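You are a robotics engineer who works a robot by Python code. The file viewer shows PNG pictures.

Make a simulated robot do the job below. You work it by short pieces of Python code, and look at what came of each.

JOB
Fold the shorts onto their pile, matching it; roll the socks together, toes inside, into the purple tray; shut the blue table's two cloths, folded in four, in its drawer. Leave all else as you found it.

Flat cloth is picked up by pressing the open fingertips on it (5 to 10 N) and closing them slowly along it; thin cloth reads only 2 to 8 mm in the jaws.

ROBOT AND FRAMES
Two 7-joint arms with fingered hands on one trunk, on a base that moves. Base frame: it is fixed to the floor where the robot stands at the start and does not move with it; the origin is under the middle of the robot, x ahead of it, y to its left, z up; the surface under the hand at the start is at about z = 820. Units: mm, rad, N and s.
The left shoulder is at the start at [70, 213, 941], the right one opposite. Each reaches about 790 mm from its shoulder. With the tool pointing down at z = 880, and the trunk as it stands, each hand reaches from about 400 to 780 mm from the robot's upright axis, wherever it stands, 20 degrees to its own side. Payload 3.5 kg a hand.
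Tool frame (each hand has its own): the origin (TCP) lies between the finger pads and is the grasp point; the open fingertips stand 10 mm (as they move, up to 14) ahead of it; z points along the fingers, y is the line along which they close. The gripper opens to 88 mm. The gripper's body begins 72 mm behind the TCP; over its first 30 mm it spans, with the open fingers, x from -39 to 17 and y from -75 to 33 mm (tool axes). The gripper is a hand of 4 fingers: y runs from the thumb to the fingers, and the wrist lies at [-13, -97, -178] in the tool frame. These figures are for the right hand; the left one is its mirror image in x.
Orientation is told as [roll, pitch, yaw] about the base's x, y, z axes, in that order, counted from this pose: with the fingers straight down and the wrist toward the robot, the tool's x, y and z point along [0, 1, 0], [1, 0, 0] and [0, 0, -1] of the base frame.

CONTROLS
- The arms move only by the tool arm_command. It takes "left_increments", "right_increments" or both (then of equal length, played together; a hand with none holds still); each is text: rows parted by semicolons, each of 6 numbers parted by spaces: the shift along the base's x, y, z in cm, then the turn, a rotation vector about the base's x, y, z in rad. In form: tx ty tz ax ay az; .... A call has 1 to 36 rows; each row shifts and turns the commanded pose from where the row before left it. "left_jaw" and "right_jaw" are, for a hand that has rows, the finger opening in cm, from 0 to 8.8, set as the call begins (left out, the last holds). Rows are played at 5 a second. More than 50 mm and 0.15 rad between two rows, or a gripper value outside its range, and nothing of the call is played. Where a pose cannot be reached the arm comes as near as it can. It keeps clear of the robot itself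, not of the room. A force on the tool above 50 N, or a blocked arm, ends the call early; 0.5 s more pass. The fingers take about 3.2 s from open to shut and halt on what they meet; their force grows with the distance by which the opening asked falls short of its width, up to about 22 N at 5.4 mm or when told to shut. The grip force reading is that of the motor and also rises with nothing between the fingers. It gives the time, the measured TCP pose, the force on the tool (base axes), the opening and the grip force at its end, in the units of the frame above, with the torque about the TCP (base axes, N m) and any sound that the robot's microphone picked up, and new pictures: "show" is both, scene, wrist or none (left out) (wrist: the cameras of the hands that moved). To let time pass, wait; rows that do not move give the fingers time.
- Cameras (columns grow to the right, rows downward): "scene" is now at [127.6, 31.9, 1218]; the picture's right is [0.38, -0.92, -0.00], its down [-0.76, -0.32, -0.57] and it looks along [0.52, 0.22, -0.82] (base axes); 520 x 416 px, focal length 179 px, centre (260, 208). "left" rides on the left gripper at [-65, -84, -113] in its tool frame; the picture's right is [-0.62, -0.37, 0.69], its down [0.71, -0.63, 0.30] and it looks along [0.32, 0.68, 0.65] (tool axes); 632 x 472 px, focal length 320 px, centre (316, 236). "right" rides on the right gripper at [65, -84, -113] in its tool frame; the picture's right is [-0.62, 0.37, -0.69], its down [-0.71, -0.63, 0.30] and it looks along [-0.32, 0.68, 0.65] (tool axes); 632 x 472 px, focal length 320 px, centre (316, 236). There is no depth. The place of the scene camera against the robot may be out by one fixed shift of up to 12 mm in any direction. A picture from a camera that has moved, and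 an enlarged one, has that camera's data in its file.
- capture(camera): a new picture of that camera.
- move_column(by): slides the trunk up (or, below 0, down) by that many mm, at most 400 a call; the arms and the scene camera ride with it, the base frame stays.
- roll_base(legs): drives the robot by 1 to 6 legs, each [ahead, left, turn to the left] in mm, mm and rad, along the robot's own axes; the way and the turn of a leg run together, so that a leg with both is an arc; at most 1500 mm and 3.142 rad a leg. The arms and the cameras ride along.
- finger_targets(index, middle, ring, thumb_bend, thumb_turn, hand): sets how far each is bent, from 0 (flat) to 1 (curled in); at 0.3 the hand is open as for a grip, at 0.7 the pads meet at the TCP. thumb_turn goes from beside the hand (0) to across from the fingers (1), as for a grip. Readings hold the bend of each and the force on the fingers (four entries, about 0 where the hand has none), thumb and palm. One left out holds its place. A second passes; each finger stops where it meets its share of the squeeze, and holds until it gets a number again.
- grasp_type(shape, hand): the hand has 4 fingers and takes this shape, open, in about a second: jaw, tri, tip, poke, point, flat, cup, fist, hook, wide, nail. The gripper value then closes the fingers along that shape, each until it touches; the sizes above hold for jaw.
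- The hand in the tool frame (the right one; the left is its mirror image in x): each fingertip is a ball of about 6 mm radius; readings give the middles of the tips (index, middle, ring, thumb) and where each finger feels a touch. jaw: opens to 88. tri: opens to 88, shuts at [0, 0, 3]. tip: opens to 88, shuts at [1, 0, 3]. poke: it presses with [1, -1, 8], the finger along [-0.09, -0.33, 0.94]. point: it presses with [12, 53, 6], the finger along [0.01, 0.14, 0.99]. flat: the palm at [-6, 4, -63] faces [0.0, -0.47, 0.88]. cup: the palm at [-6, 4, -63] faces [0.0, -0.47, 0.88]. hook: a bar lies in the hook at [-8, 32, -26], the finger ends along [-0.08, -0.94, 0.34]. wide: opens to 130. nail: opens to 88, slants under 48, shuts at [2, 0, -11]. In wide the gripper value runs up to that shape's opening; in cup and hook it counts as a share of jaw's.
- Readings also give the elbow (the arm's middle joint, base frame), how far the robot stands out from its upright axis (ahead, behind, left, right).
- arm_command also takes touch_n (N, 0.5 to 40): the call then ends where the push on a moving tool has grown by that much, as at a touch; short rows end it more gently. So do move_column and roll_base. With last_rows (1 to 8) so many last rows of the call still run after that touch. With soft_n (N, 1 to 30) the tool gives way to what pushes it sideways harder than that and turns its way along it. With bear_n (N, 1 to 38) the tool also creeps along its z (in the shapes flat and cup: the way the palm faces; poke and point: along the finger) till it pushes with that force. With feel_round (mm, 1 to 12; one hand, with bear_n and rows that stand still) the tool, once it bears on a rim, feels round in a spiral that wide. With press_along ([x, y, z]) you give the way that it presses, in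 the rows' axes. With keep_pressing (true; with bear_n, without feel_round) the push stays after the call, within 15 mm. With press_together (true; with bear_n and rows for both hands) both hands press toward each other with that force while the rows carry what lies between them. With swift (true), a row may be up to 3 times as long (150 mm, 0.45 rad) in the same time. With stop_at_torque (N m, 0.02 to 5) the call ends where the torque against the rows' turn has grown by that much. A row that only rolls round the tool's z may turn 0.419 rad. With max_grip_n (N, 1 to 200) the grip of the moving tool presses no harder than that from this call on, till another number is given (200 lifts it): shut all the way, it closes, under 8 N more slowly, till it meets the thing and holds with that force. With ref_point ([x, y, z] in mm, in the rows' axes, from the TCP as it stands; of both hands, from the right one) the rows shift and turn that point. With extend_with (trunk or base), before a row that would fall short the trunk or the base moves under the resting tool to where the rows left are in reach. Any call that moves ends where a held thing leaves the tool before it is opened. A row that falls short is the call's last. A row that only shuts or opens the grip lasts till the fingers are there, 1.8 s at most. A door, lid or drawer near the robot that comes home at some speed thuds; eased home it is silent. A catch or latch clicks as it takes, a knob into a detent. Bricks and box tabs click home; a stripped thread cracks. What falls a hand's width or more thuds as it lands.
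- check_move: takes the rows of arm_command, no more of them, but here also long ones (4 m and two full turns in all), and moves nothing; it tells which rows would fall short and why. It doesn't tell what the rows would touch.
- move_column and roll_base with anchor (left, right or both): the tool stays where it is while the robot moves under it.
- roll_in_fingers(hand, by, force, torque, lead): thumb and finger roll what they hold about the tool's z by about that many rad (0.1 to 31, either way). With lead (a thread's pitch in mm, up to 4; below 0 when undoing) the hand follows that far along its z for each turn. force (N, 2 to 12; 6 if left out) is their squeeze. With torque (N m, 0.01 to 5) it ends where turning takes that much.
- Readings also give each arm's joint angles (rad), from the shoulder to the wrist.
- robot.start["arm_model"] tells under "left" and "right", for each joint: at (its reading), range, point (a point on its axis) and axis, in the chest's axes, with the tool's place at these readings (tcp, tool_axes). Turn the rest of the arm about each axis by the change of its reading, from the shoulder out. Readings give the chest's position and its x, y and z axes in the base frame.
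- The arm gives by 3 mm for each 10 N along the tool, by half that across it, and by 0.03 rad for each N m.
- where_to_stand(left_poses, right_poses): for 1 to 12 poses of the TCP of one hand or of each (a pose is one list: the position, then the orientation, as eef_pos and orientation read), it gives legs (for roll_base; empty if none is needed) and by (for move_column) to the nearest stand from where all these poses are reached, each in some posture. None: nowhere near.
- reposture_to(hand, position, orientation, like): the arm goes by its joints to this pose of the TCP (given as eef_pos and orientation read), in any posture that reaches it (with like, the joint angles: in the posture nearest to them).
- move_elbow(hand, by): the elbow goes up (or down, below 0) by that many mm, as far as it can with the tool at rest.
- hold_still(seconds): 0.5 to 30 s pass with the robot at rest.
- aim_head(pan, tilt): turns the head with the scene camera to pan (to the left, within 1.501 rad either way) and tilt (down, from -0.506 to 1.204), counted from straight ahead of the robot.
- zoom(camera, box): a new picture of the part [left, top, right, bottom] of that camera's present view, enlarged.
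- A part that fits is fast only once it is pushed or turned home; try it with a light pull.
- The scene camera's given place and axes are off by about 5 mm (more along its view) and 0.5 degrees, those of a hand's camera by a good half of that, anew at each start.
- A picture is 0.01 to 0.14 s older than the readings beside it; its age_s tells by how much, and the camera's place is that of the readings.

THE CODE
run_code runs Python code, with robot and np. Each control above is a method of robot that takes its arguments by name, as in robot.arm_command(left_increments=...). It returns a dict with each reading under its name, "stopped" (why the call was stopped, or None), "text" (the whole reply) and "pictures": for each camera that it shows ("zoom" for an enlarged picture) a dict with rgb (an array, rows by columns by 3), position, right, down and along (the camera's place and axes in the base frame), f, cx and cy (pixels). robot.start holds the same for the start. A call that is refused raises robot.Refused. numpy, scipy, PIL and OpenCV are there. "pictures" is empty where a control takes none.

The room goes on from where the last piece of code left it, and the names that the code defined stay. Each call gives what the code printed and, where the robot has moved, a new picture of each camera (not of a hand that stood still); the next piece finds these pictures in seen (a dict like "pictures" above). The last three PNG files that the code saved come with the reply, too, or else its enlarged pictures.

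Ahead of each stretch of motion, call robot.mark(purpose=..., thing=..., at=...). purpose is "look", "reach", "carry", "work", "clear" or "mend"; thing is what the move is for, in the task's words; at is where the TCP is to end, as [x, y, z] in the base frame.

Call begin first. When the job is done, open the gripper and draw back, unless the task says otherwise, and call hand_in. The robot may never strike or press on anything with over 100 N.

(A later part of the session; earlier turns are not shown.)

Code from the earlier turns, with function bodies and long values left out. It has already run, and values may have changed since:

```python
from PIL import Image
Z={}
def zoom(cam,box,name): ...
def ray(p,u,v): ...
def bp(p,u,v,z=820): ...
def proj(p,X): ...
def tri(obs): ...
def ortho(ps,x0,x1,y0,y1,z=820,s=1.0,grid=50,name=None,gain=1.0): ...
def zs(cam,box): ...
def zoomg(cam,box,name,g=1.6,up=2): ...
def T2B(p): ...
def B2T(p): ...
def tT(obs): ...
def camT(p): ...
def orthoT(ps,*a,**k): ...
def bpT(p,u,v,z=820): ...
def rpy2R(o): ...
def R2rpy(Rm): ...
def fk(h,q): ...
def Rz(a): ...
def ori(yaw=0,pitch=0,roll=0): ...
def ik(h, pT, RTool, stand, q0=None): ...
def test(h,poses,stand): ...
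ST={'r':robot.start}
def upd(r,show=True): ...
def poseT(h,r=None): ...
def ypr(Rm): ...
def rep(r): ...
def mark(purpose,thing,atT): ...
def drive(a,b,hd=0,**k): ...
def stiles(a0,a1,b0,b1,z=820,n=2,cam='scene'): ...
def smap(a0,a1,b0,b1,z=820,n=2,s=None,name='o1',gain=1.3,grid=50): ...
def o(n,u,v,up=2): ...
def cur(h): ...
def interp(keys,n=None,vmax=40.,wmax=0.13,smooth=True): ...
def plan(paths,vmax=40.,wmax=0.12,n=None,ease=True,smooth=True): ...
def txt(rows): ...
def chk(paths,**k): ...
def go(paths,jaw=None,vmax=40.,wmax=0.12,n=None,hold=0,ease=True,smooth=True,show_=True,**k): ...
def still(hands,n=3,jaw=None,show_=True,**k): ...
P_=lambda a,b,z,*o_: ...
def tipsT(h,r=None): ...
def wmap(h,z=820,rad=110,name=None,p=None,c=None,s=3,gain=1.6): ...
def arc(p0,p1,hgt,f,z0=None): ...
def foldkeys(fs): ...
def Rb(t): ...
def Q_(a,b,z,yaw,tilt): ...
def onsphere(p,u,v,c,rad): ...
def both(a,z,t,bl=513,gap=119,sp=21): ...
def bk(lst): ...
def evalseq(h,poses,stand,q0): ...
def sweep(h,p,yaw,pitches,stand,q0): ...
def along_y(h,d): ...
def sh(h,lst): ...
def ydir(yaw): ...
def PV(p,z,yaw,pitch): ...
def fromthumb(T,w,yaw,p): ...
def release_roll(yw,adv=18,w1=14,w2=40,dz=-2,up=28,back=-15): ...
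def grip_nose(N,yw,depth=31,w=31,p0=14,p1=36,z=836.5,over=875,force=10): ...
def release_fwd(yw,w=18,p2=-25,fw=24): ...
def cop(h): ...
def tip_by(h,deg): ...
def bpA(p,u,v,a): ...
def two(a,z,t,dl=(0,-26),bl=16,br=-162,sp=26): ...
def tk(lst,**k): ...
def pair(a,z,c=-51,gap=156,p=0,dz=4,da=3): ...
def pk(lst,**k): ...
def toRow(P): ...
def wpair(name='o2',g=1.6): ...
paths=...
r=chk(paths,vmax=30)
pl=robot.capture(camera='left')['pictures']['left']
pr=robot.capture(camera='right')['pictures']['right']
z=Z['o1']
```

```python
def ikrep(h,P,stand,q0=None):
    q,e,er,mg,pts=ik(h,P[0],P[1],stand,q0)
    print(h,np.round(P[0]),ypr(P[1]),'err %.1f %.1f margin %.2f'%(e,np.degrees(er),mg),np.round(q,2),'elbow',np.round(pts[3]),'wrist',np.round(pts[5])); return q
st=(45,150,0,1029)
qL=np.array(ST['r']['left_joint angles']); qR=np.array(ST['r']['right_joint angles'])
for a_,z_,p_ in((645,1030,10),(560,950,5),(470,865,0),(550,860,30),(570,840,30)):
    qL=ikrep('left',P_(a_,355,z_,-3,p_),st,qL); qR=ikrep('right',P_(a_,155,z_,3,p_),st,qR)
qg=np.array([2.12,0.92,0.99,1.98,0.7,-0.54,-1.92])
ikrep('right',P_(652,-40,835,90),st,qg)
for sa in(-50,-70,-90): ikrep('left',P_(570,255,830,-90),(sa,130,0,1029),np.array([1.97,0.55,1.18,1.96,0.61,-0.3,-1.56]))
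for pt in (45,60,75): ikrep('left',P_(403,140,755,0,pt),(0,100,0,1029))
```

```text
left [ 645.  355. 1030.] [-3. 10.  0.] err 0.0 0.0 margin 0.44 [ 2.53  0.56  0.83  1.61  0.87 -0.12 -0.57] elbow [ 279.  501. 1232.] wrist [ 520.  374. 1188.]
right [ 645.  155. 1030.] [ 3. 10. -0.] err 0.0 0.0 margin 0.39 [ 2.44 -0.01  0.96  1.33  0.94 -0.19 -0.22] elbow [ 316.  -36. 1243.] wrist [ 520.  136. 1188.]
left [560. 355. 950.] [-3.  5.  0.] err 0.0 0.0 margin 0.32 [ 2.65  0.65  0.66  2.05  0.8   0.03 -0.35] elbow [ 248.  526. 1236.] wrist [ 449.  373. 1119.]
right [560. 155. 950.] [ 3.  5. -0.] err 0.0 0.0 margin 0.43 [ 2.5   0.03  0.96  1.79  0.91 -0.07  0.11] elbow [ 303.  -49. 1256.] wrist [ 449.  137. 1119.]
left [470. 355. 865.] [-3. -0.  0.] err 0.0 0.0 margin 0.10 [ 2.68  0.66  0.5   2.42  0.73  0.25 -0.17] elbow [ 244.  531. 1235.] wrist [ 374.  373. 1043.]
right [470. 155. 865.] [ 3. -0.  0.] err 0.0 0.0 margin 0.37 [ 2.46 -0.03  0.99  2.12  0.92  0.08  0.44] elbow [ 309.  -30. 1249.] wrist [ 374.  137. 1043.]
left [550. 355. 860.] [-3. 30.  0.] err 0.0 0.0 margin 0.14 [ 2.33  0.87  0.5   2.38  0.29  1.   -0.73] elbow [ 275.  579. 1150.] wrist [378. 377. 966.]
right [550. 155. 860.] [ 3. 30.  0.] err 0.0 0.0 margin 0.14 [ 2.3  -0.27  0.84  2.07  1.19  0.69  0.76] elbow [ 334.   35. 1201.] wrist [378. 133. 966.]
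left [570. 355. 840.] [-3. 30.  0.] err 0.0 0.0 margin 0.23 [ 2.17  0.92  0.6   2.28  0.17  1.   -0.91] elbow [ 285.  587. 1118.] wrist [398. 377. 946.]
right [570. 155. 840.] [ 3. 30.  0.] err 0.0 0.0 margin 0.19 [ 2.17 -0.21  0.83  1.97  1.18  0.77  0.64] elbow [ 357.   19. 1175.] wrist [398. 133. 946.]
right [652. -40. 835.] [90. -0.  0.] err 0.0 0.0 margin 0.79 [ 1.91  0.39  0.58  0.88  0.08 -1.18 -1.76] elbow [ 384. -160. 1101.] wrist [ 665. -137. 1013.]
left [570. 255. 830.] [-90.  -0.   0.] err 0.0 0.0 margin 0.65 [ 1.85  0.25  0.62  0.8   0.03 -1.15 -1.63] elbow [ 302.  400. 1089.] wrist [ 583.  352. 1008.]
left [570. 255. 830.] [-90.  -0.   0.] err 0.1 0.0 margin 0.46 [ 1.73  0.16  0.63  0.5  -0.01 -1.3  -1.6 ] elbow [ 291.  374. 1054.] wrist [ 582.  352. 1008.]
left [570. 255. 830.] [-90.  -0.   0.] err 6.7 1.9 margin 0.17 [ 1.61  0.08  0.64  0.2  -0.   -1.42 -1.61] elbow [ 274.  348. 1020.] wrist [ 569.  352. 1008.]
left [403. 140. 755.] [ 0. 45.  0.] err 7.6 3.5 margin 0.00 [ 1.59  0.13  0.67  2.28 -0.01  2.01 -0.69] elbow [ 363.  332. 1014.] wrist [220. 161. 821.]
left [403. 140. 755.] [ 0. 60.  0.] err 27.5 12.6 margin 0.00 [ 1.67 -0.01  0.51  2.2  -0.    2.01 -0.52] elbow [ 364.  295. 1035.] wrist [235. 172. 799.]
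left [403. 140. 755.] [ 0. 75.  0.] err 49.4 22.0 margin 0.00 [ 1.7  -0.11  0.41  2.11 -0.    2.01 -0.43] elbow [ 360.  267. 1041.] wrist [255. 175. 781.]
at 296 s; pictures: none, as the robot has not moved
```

```python
mark('carry','grey cloth',[627,240,1079])
drive(45,175)
paths={'left':[P_(640,330,1080,-4,10),P_(640,360,1062,-3,10)],'right':[P_(643,134,1084,4,10),P_(643,160,1066,3,10)]}
r=chk(paths,vmax=25)
if 'every row is in reach' in r['text']:
    go(paths,vmax=25,hold=2)
    zoomg('scene',[150,100,330,244],'o1',g=1.4,up=2)
    wpair(g=1.3)
```

```text
t 299.1 stopped: None
  left [ 628.6  244.9 1078.9] [-4.7  9.6  0.1] F [ 0.1 -0.2  0. ] w 0.0 g 9.8 ff [0.0, 0.0, 0.0, 0.0, 0.0, 0.1] q [ 2.43  0.29  1.23  1.42  1.2  -0.11 -0.48]
  right [ 631.1   57.  1082.5] [ 5.2  9.6 -0.1] F [-0.1 -0.2 -0.4] w 0.0 g 10.1 ff [0.0, 0.0, 0.0, 0.0, 0.1, 0.1] q [ 2.46  0.4   1.18  1.46  1.16 -0.13 -0.56]
  base [ 46. 172.] -0.001 chest z 1028.8
6 rows: every row is in reach
left fingertips at the last pose, as now bent (base frame): [[585.0, 439.0, 1059.0], [585.0, 455.0, 1059.0], [579.0, 468.0, 1062.0], [575.0, 446.0, 1058.0]]
right fingertips at the last pose, as now bent (base frame): [[616.0, 253.0, 1063.0], [619.0, 240.0, 1063.0], [618.0, 225.0, 1066.0], [607.0, 245.0, 1061.0]]
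t 302.2 stopped: None
  left [ 639.6  359.8 1062.2] [-3.2 10.   0.1] F [ 0.  -0.7 -0.1] w 0.0 g 9.6 ff [0.0, 0.1, 0.1, 0.0, 0.0, 0.1] q [ 2.44  0.57  1.13  1.53  1.13 -0.08 -0.65]
  right [ 642.7  160.4 1066.2] [ 3.2 10.3 -0.2] F [-0.1  0.2 -0.2] w 0.0 g 10.0 ff [0.1, 0.0, 0.0, 0.0, 0.0, 0.0] q [ 2.4   0.09  1.18  1.27  1.16 -0.13 -0.4 ]
  base [ 46. 172.] -0.001 chest z 1028.8
  > left joints allow a turn about the tool's z of: [1.92, -1.222]
  > right joints allow a turn about the tool's z of: [0.524, -1.745]
at 303 s; pictures: scene, right, left, o1.png, o2.png
```

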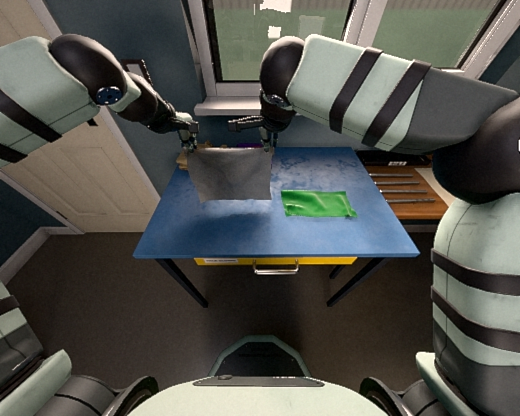

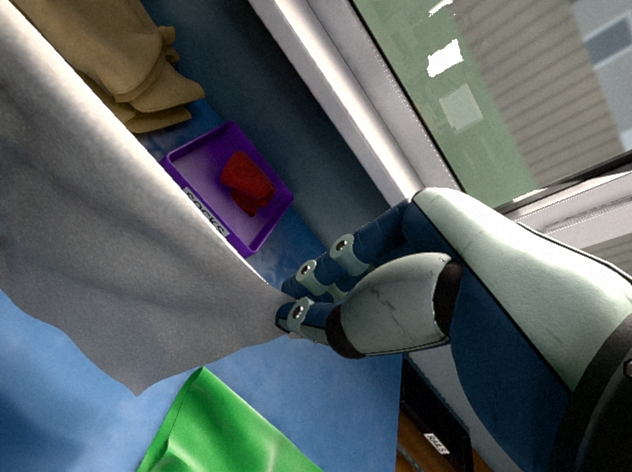

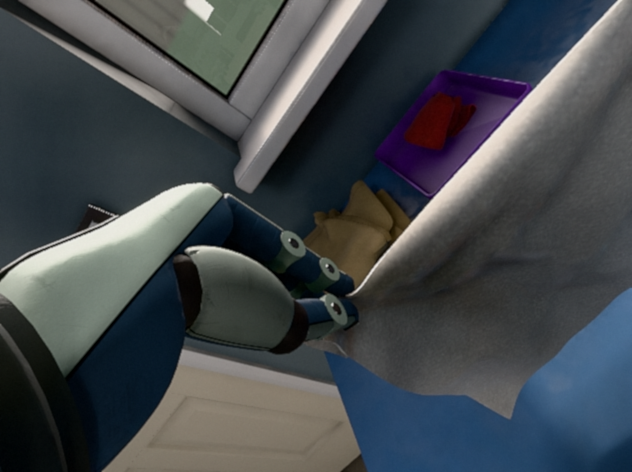

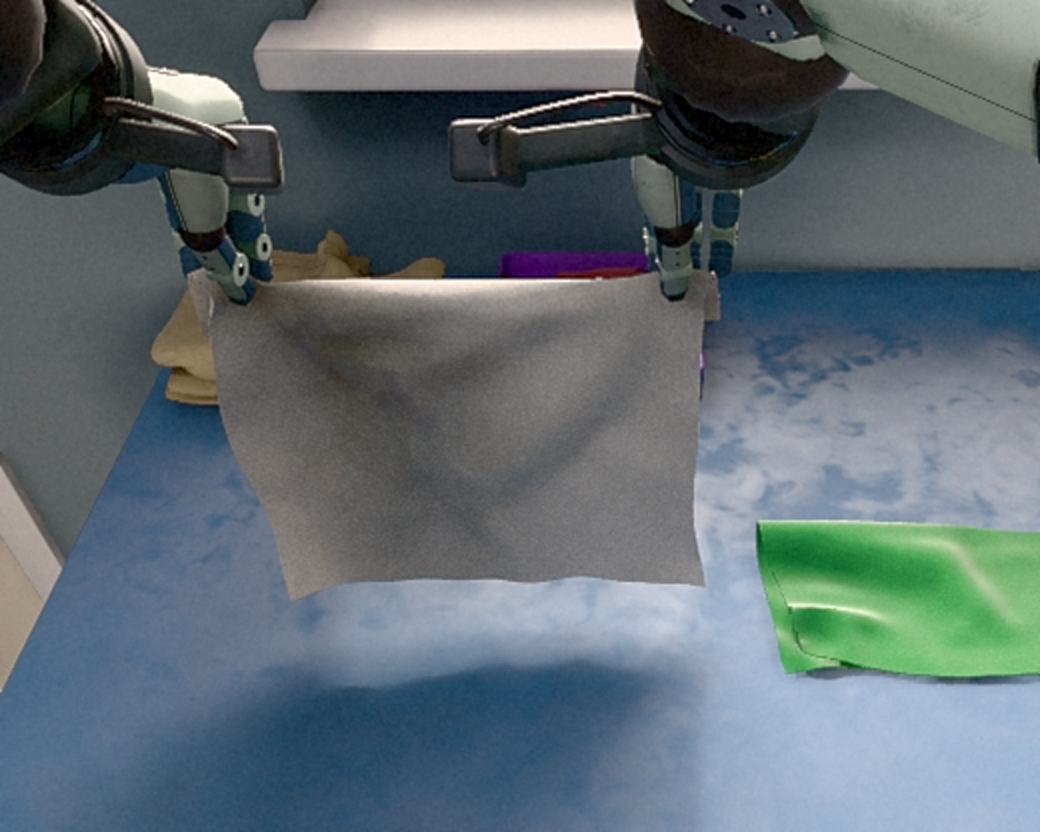

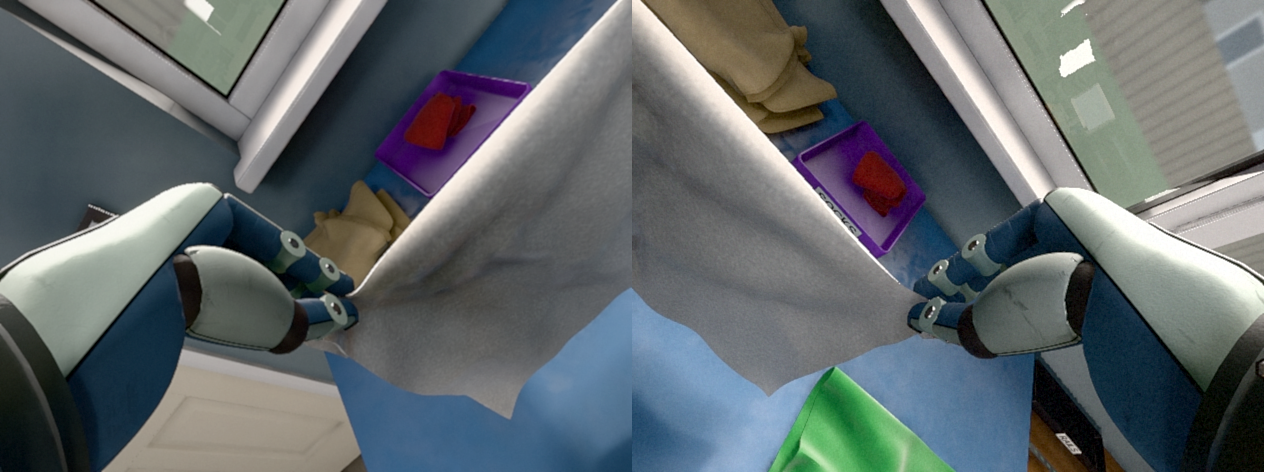

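```python
def gk(lst,c=260,gap=199,yw=3,dz=4,da=3):
    return {'left':[P_(a,c+gap/2,z,-yw,p) for a,z,p in lst],'right':[P_(a+da,c-gap/2,z+dz,yw,p) for a,z,p in lst]}
paths=gk([(690,1048,10),(640,1008,8),(560,940,4),(484,866,0)])
r=chk(paths,vmax=28)
if 'every row is in reach' in r['text']:
    mark('work','grey cloth: lay the lower half',[484,360,866])
    go(paths,vmax=28)
    smap(440,760,90,430,name='o1',gain=1.3)
    wpair(g=1.3)
```

```text
14 rows: every row is in reach
left fingertips at the last pose, as now bent (base frame): [[431.0, 417.0, 863.0], [431.0, 432.0, 862.0], [425.0, 446.0, 866.0], [420.0, 424.0, 863.0]]
right fingertips at the last pose, as now bent (base frame): [[461.0, 232.0, 867.0], [464.0, 218.0, 867.0], [464.0, 204.0, 870.0], [452.0, 224.0, 867.0]]
t 306.0 stopped: None
  left [483.7 359.5 866.2] [-2.8  0.1 -0.3] F [ 0.2 -0.7  0.3] w 0.0 g 10.4 ff [0.1, 0.1, 0.0, 0.1, 0.0, 0.0] q [ 2.29  0.83  1.07  2.37  1.18  0.28 -0.14]
  right [487.3 159.7 869.9] [ 2.6 -0.1  0.1] F [-0.1  0.1 -0.1] w 0.0 g 10.3 ff [0.0, 0.0, 0.0, 0.0, 0.0, 0.1] q [2.25 0.16 1.19 2.1  1.2  0.17 0.3 ]
  base [ 46. 172.] -0.001 chest z 1029.3
  > left joints allow a turn about the tool's z of: [3.491, -3.84]
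  > right joints allow a turn about the tool's z of: [0.873, -3.316]
at 306 s; pictures: scene, right, left, o1.png, o2.png
```

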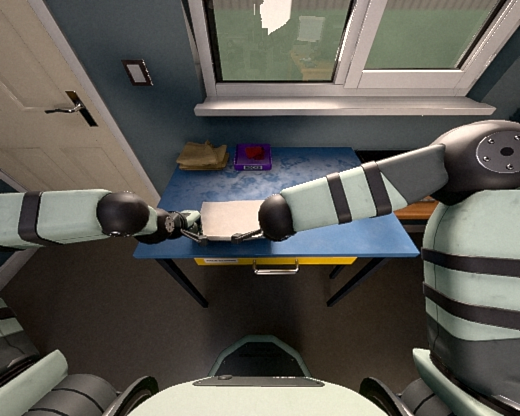

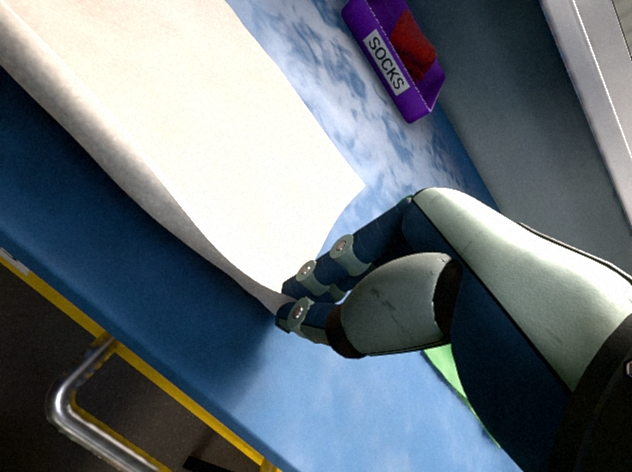

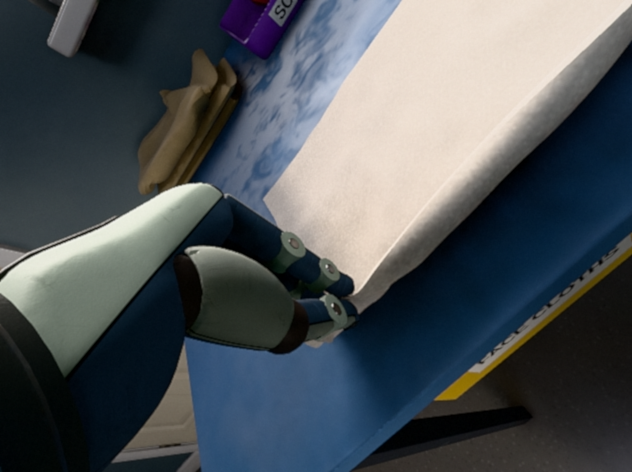

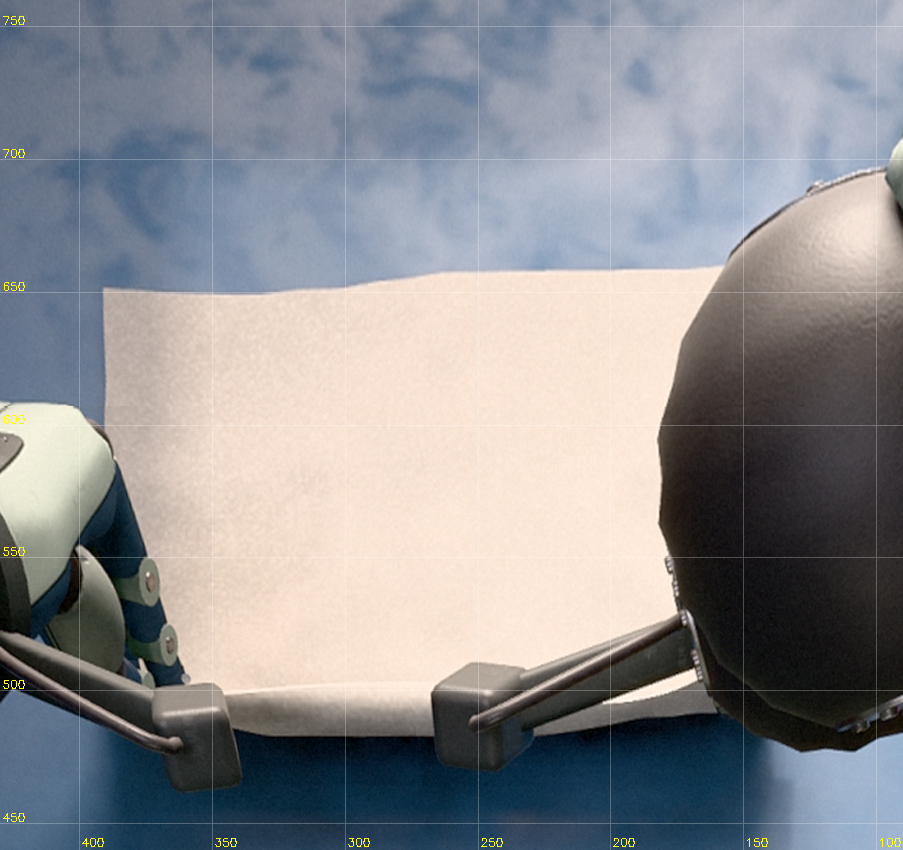

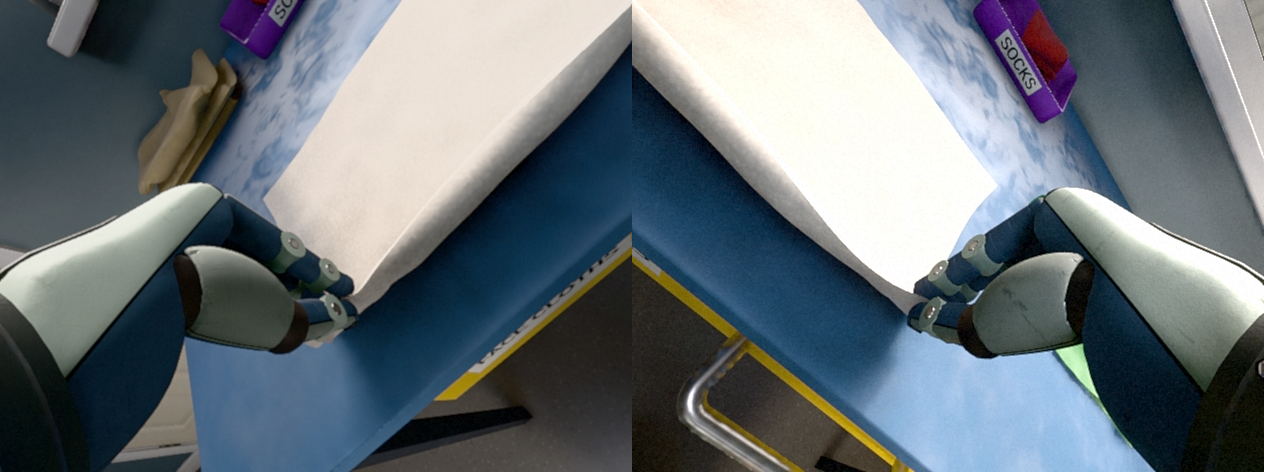

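```python
pl=robot.capture(camera='left')['pictures']['left']; pr=robot.capture(camera='right')['pictures']['right']
EL=bpT(pl,265,199,821); ER=bpT(pr,365,187,825); print(EL,ER)
paths={'left':[P_(520,360,876,-3,10),P_(560,360,872,-3,24),P_(584,360,858,-3,32)],'right':[P_(526,161,880,3,10),P_(570,161,876,3,24),P_(598,161,862,3,32)]}
r=chk(paths,vmax=16)
if 'every row is in reach' in r['text']:
    mark('work','grey cloth: first fold',[584,360,858])
    go(paths,vmax=16)
    smap(440,760,90,430,name='o1',gain=1.0)
    wpair(g=0.9)
```

```text
[654.82083951 391.99020534 821.        ] [668.69934008 134.42613229 825.        ]
9 rows: every row is in reach
left fingertips at the last pose, as now bent (base frame): [[532.0, 432.0, 856.0], [532.0, 447.0, 855.0], [525.0, 461.0, 857.0], [523.0, 438.0, 850.0]]
right fingertips at the last pose, as now bent (base frame): [[572.0, 249.0, 861.0], [575.0, 235.0, 861.0], [574.0, 220.0, 862.0], [564.0, 241.0, 855.0]]
t 308.3 stopped: None
  left [584.1 360.9 857.9] [-3.2 32.   0.3] F [ 0.1 -0.9  0. ] w 0.0 g 10.1 ff [0.0, 0.0, 0.0, 0.0, 0.1, 0.0] q [ 1.98  0.96  0.95  2.27  0.44  1.05 -0.84]
  right [597.8 161.4 862.8] [ 3.2 32.  -0.4] F [-0.6  0.2 -0.3] w 0.0 g 9.8 ff [0.0, 0.0, 0.0, 0.0, 0.0, 0.0] q [ 2.12 -0.01  0.93  1.96  1.2   0.86  0.41]
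  base [ 46. 172.] -0.001 chest z 1028.7
  > left joints allow a turn about the tool's z of: [3.316, 0.0]
  > right joints allow a turn about the tool's z of: [0.698, -2.967]
at 308 s; pictures: scene, right, left, o1.png, o2.png
```

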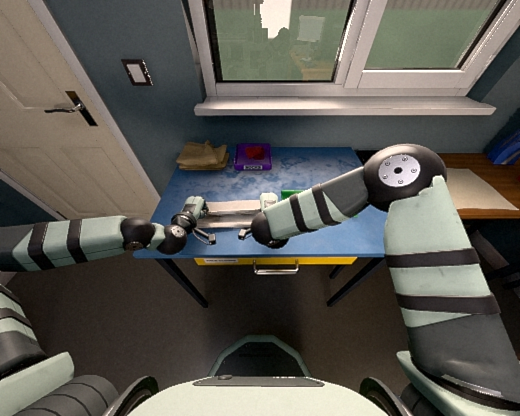

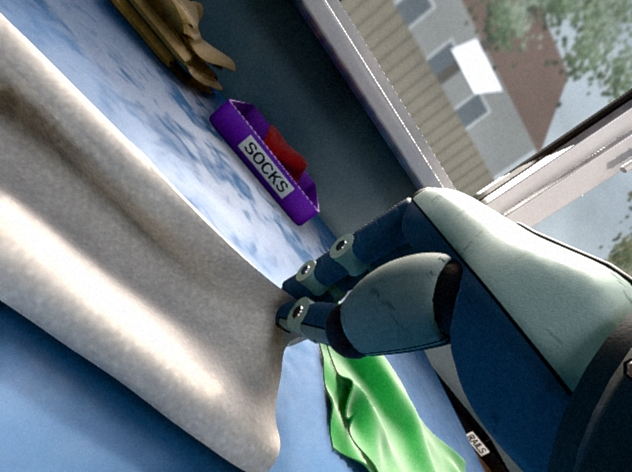

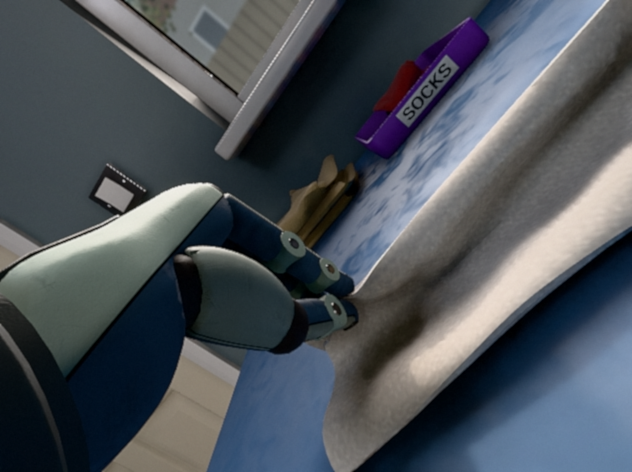

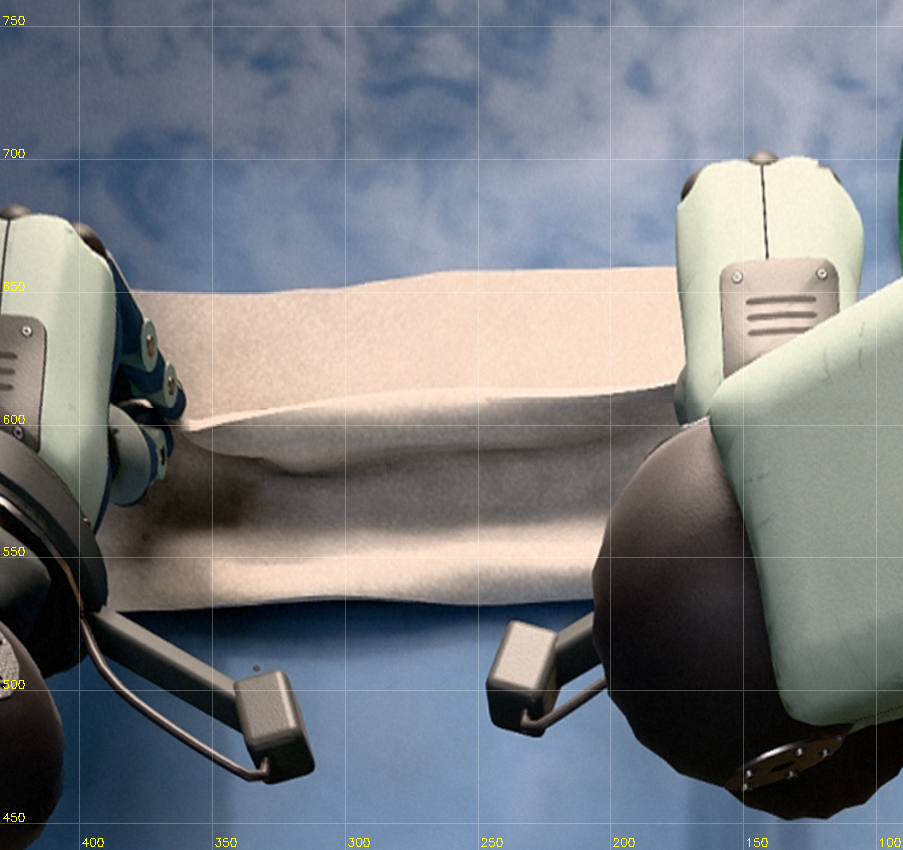

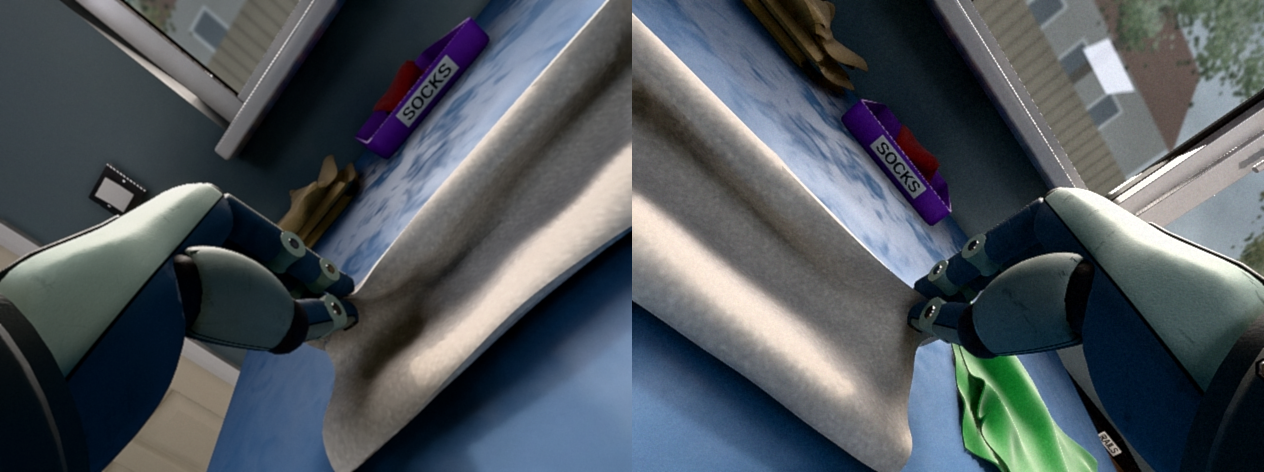

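```python
go({'left':[P_(590,360,850,-3,32)],'right':[P_(603,161,854,3,32)]},n=2,show_=False)
mark('clear','grey cloth: let go',[602,360,860])
go({'left':[P_(603,360,860,-3,32)],'right':[P_(616,161,864,3,32)]},jaw={'left':36,'right':36},n=7,ease=False,hold=1)
smap(440,760,90,430,name='o1',gain=1.0)
wpair(g=0.9)
```

```text
t 310.9 stopped: None
  left [602.5 359.7 860.6] [-3.  32.2 -0.2] F [-0.1 -0.2  0.1] w 34.7 g 0.0 ff [0.1, 0.0, 0.0, 0.0, 0.1, 0.1] q [ 1.98  0.94  0.95  2.2   0.4   1.   -0.87]
  right [616.2 160.3 863.3] [ 2.9 31.9  0.1] F [-0.8  0.2  0. ] w 35.4 g 0.0 ff [0.0, 0.0, 0.0, 0.0, 0.0, 0.0] q [2.12 0.02 0.9  1.9  1.08 0.85 0.29]
  base [ 46. 172.] -0.001 chest z 1028.7
  > left joints allow a turn about the tool's z of: [3.316, 0.0]
  > right joints allow a turn about the tool's z of: [0.873, -2.967]
at 311 s; pictures: scene, right, left, o1.png, o2.png
```

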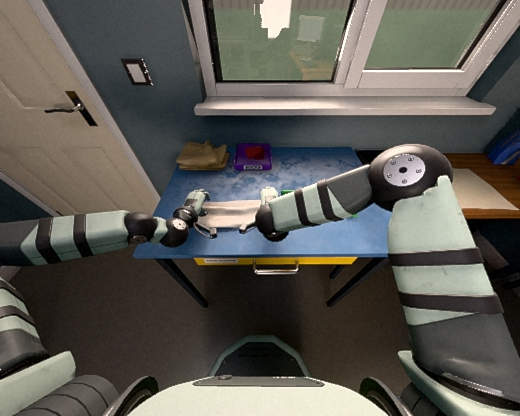

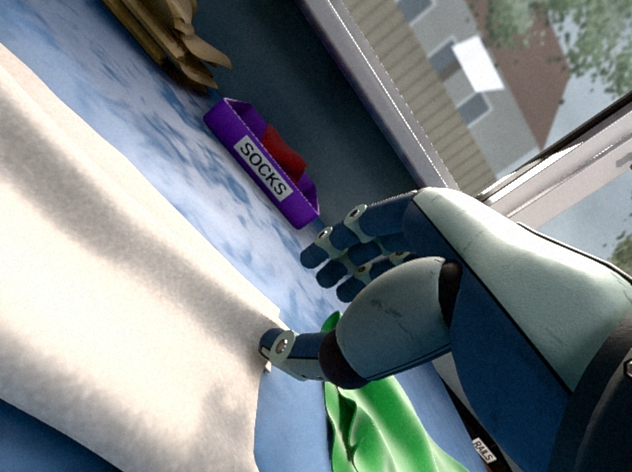

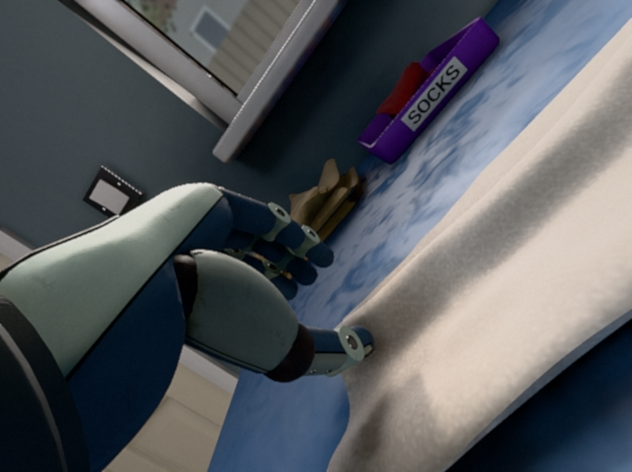

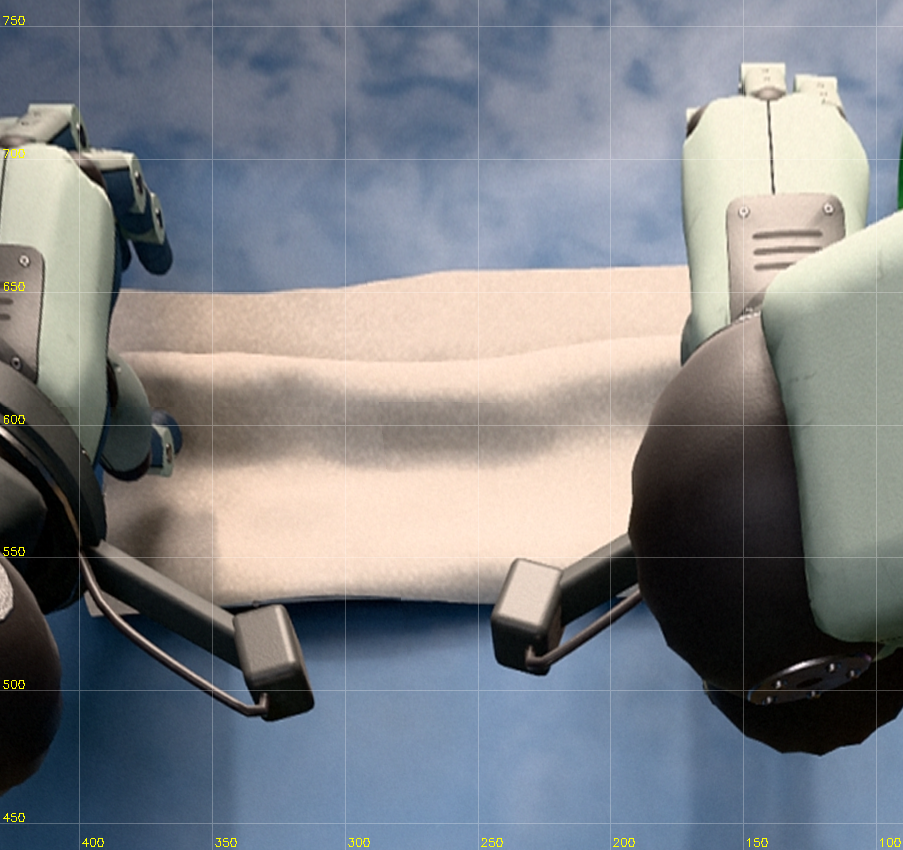

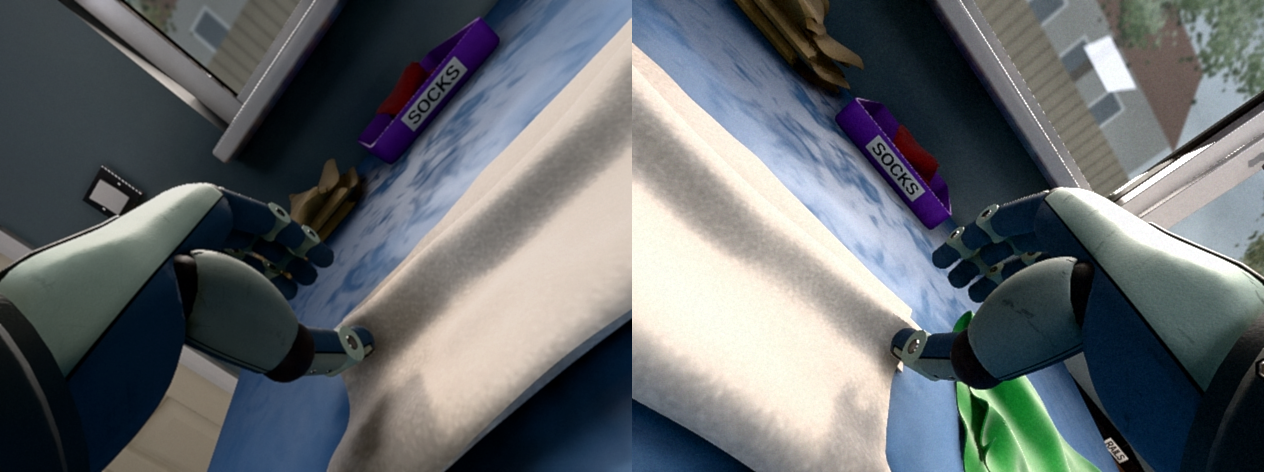

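```python
zoomg('right',[215,280,345,400],'o1',g=0.6,up=1.6)
zoomg('left',[290,300,420,420],'o2',g=0.8,up=1.6)
zoomg('scene',[196,190,276,240],'o3',g=0.7,up=2)
```

```text
at 311 s; pictures: o1.png, o2.png, o3.png
```

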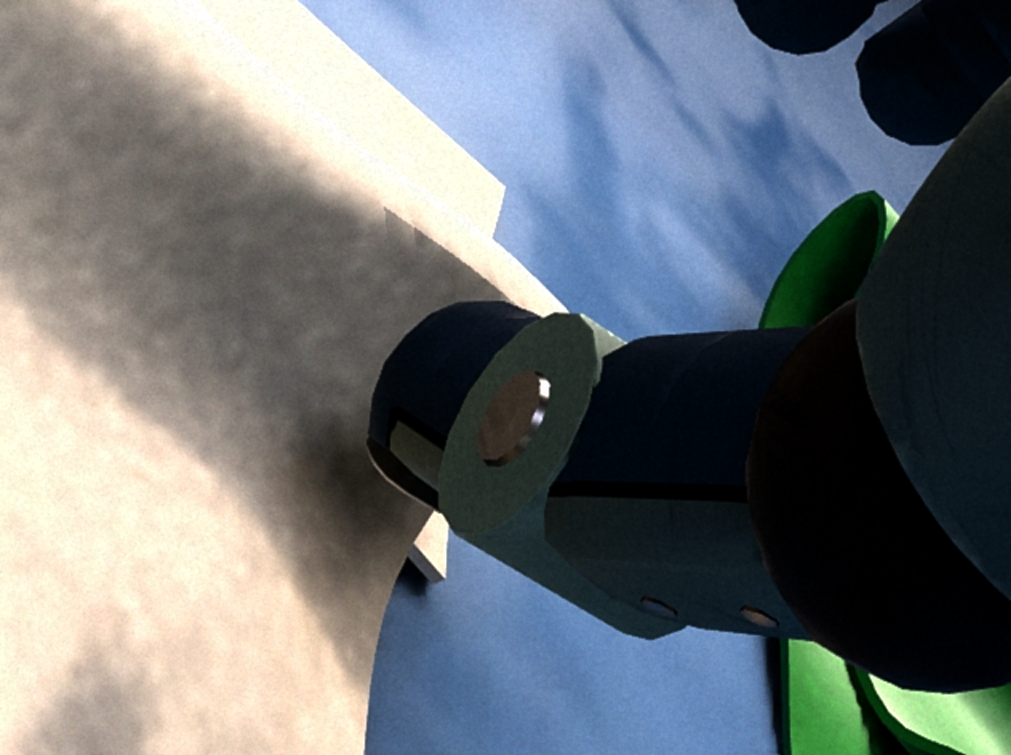

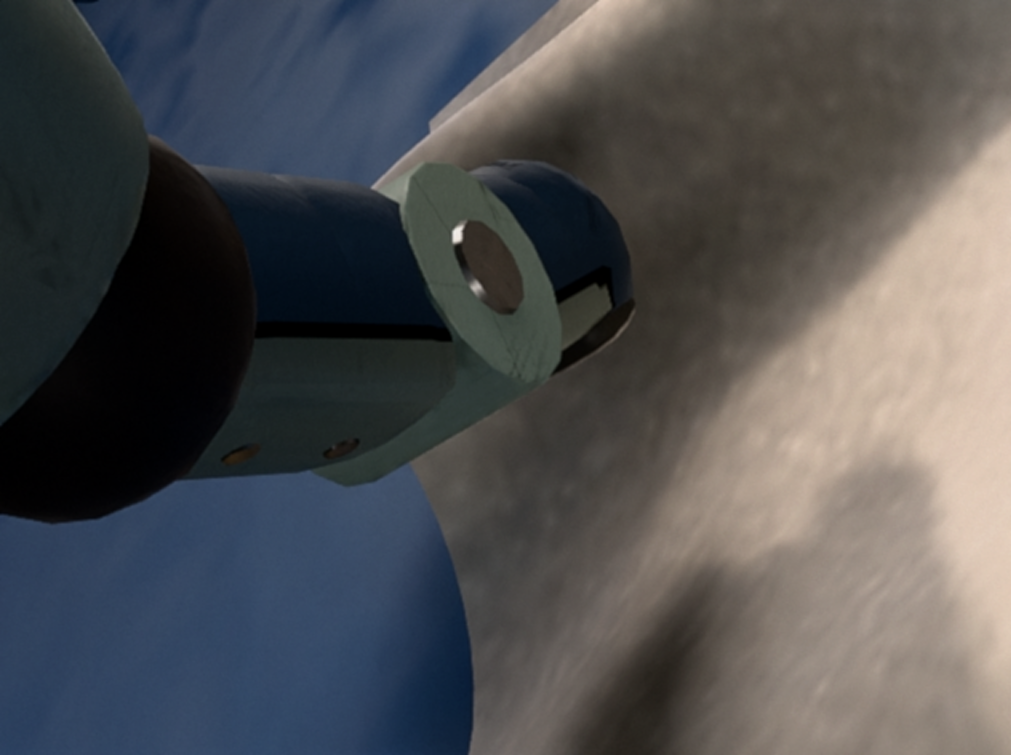

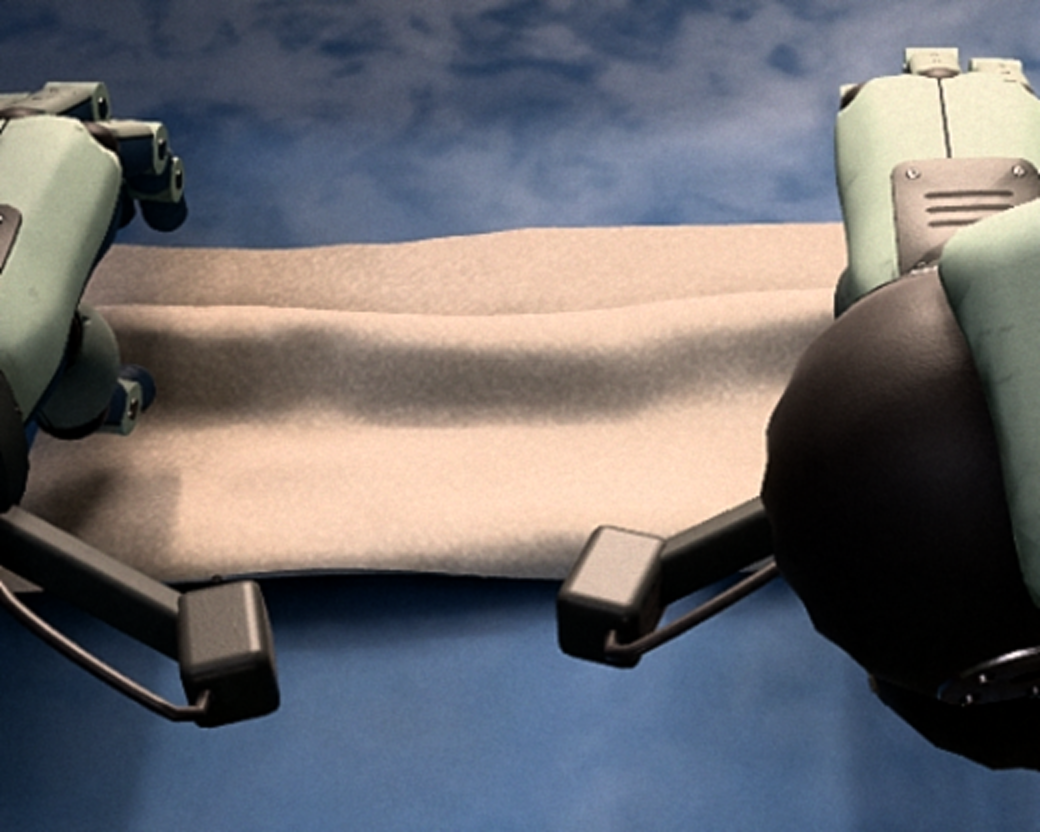

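```python
paths={'left':[P_(590,359,872,-3,22),P_(541,354,856,-4,0)],'right':[P_(602,162,876,3,22),P_(548,170,860,4,0)]}
r=chk(paths,vmax=20)
if 'every row is in reach' in r['text']:
    mark('mend','grey cloth: take it by the fold to free the tucked hem',[541,354,830])
    go(paths,vmax=20,jaw={'left':32,'right':32})
    a=wmap('left',z=825,rad=90,s=3,gain=1.0,c=(580,330)); b=wmap('right',z=829,rad=90,s=3,gain=0.9,c=(585,190))
    Image.fromarray(np.concatenate([a,b],1)).save('o1.png')
    wpair(g=0.9)
```

```text
6 rows: every row is in reach
left fingertips at the last pose, as now bent (base frame): [[512.0, 422.0, 852.0], [511.0, 436.0, 853.0], [510.0, 450.0, 856.0], [462.0, 424.0, 853.0]]
right fingertips at the last pose, as now bent (base frame): [[541.0, 255.0, 856.0], [544.0, 241.0, 856.0], [547.0, 227.0, 859.0], [494.0, 240.0, 858.0]]
t 312.6 stopped: None
  left [541.6 353.7 855.4] [-3.8  0.2  0. ] F [ 0.4 -0.3  0.2] w 30.8 g 0.0 ff [0.0, 0.0, 0.0, 0.1, 0.0, 0.1] q [ 2.14  0.78  1.12  2.12  1.12  0.3  -0.35]
  right [547.3 170.7 860.4] [4.4 0.1 0.2] F [-0.6 -0.   0.3] w 32.1 g 0.0 ff [0.0, 0.0, 0.0, 0.0, 0.0, 0.0] q [2.21 0.12 1.08 1.86 1.05 0.16 0.06]
  base [ 46. 172.] -0.001 chest z 1028.8
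  > left joints allow a turn about the tool's z of: [3.665, -1.396]
  > right joints allow a turn about the tool's z of: [0.873, -3.491]
at 313 s; pictures: scene, right, left, o1.png, o2.png
```

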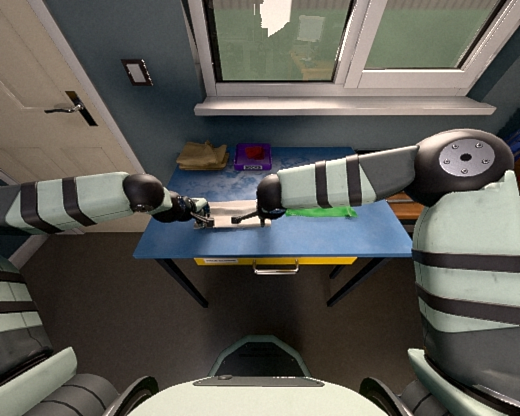

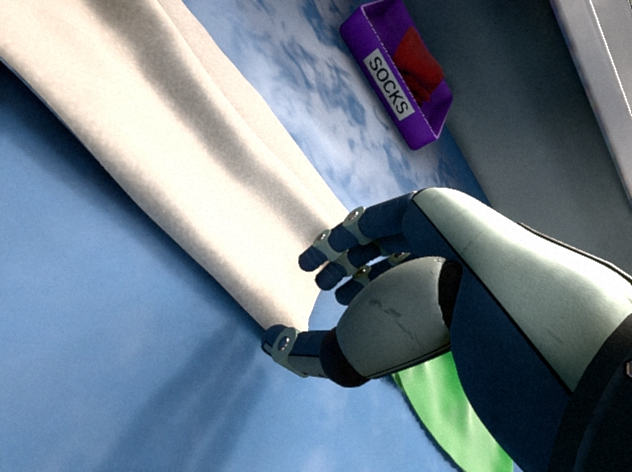

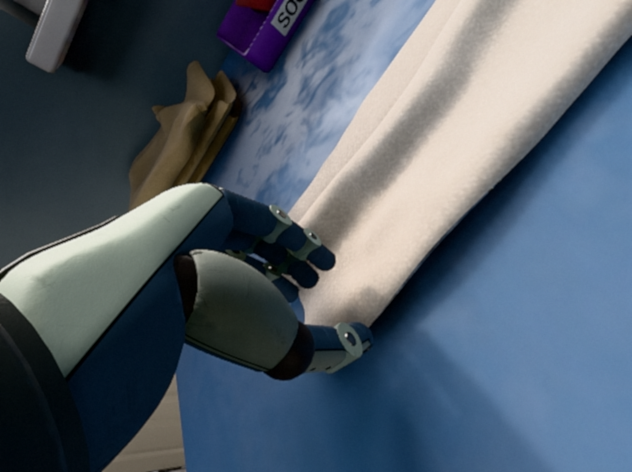

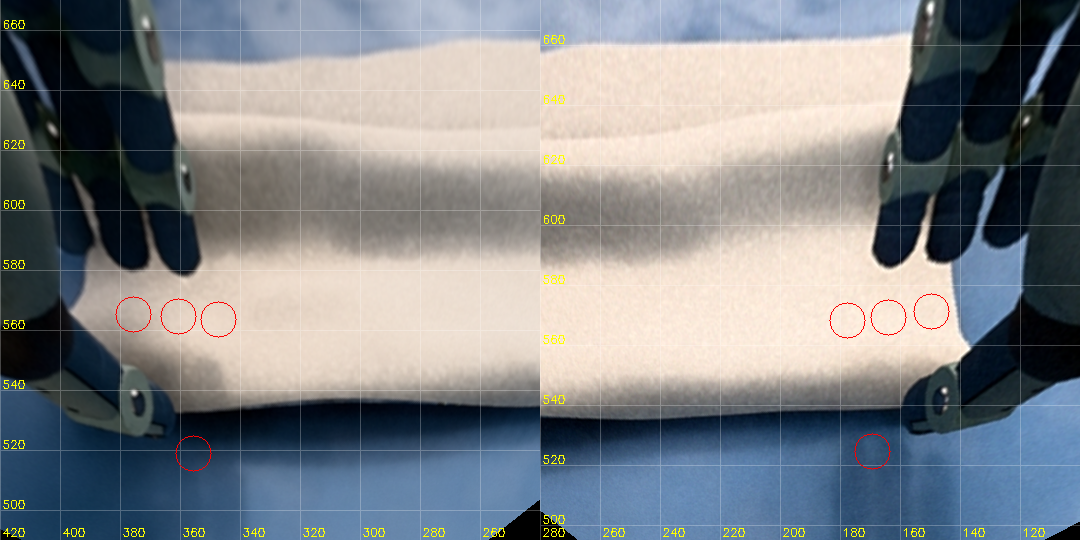

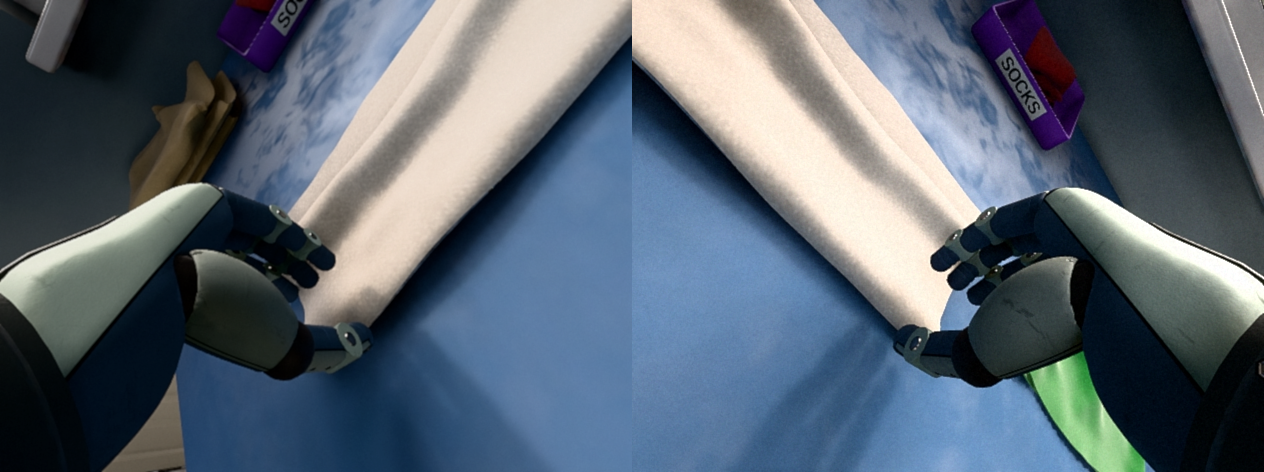

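```python
go({'left':[P_(542,354,832,-4,0)],'right':[P_(548,170,837,4,0)]},vmax=12,show_=False)
still(['left','right'],n=4,bear_n=6,show_=False)
r=still(['left','right'],n=8,jaw={'left':0,'right':0},bear_n=6,max_grip_n=10)
wpair(g=0.9)
```

```text
t 318.0 stopped: None
  left [541.6 353.8 830.2] [-4.4 -0.  -0.2] F [-0.7 -0.1  7. ] w 0.0 g 9.5 ff [0.0, 0.0, 0.1, 0.0, 0.1, 0.0] q [ 2.08  0.78  1.08  2.11  1.05  0.36 -0.38]
  right [547.7 170.  833.6] [ 3.7  0.2 -0.1] F [-0.8  0.4  5.8] w 0.0 g 10.3 ff [0.0, 0.1, 0.0, 0.1, 0.0, 0.0] q [2.15 0.09 1.04 1.85 1.02 0.21 0.09]
  base [ 46. 172.] -0.001 chest z 1028.9
  > left joints allow a turn about the tool's z of: [3.665, -1.396]
  > right joints allow a turn about the tool's z of: [0.873, -3.491]
at 318 s; pictures: scene, right, left, o2.png
```

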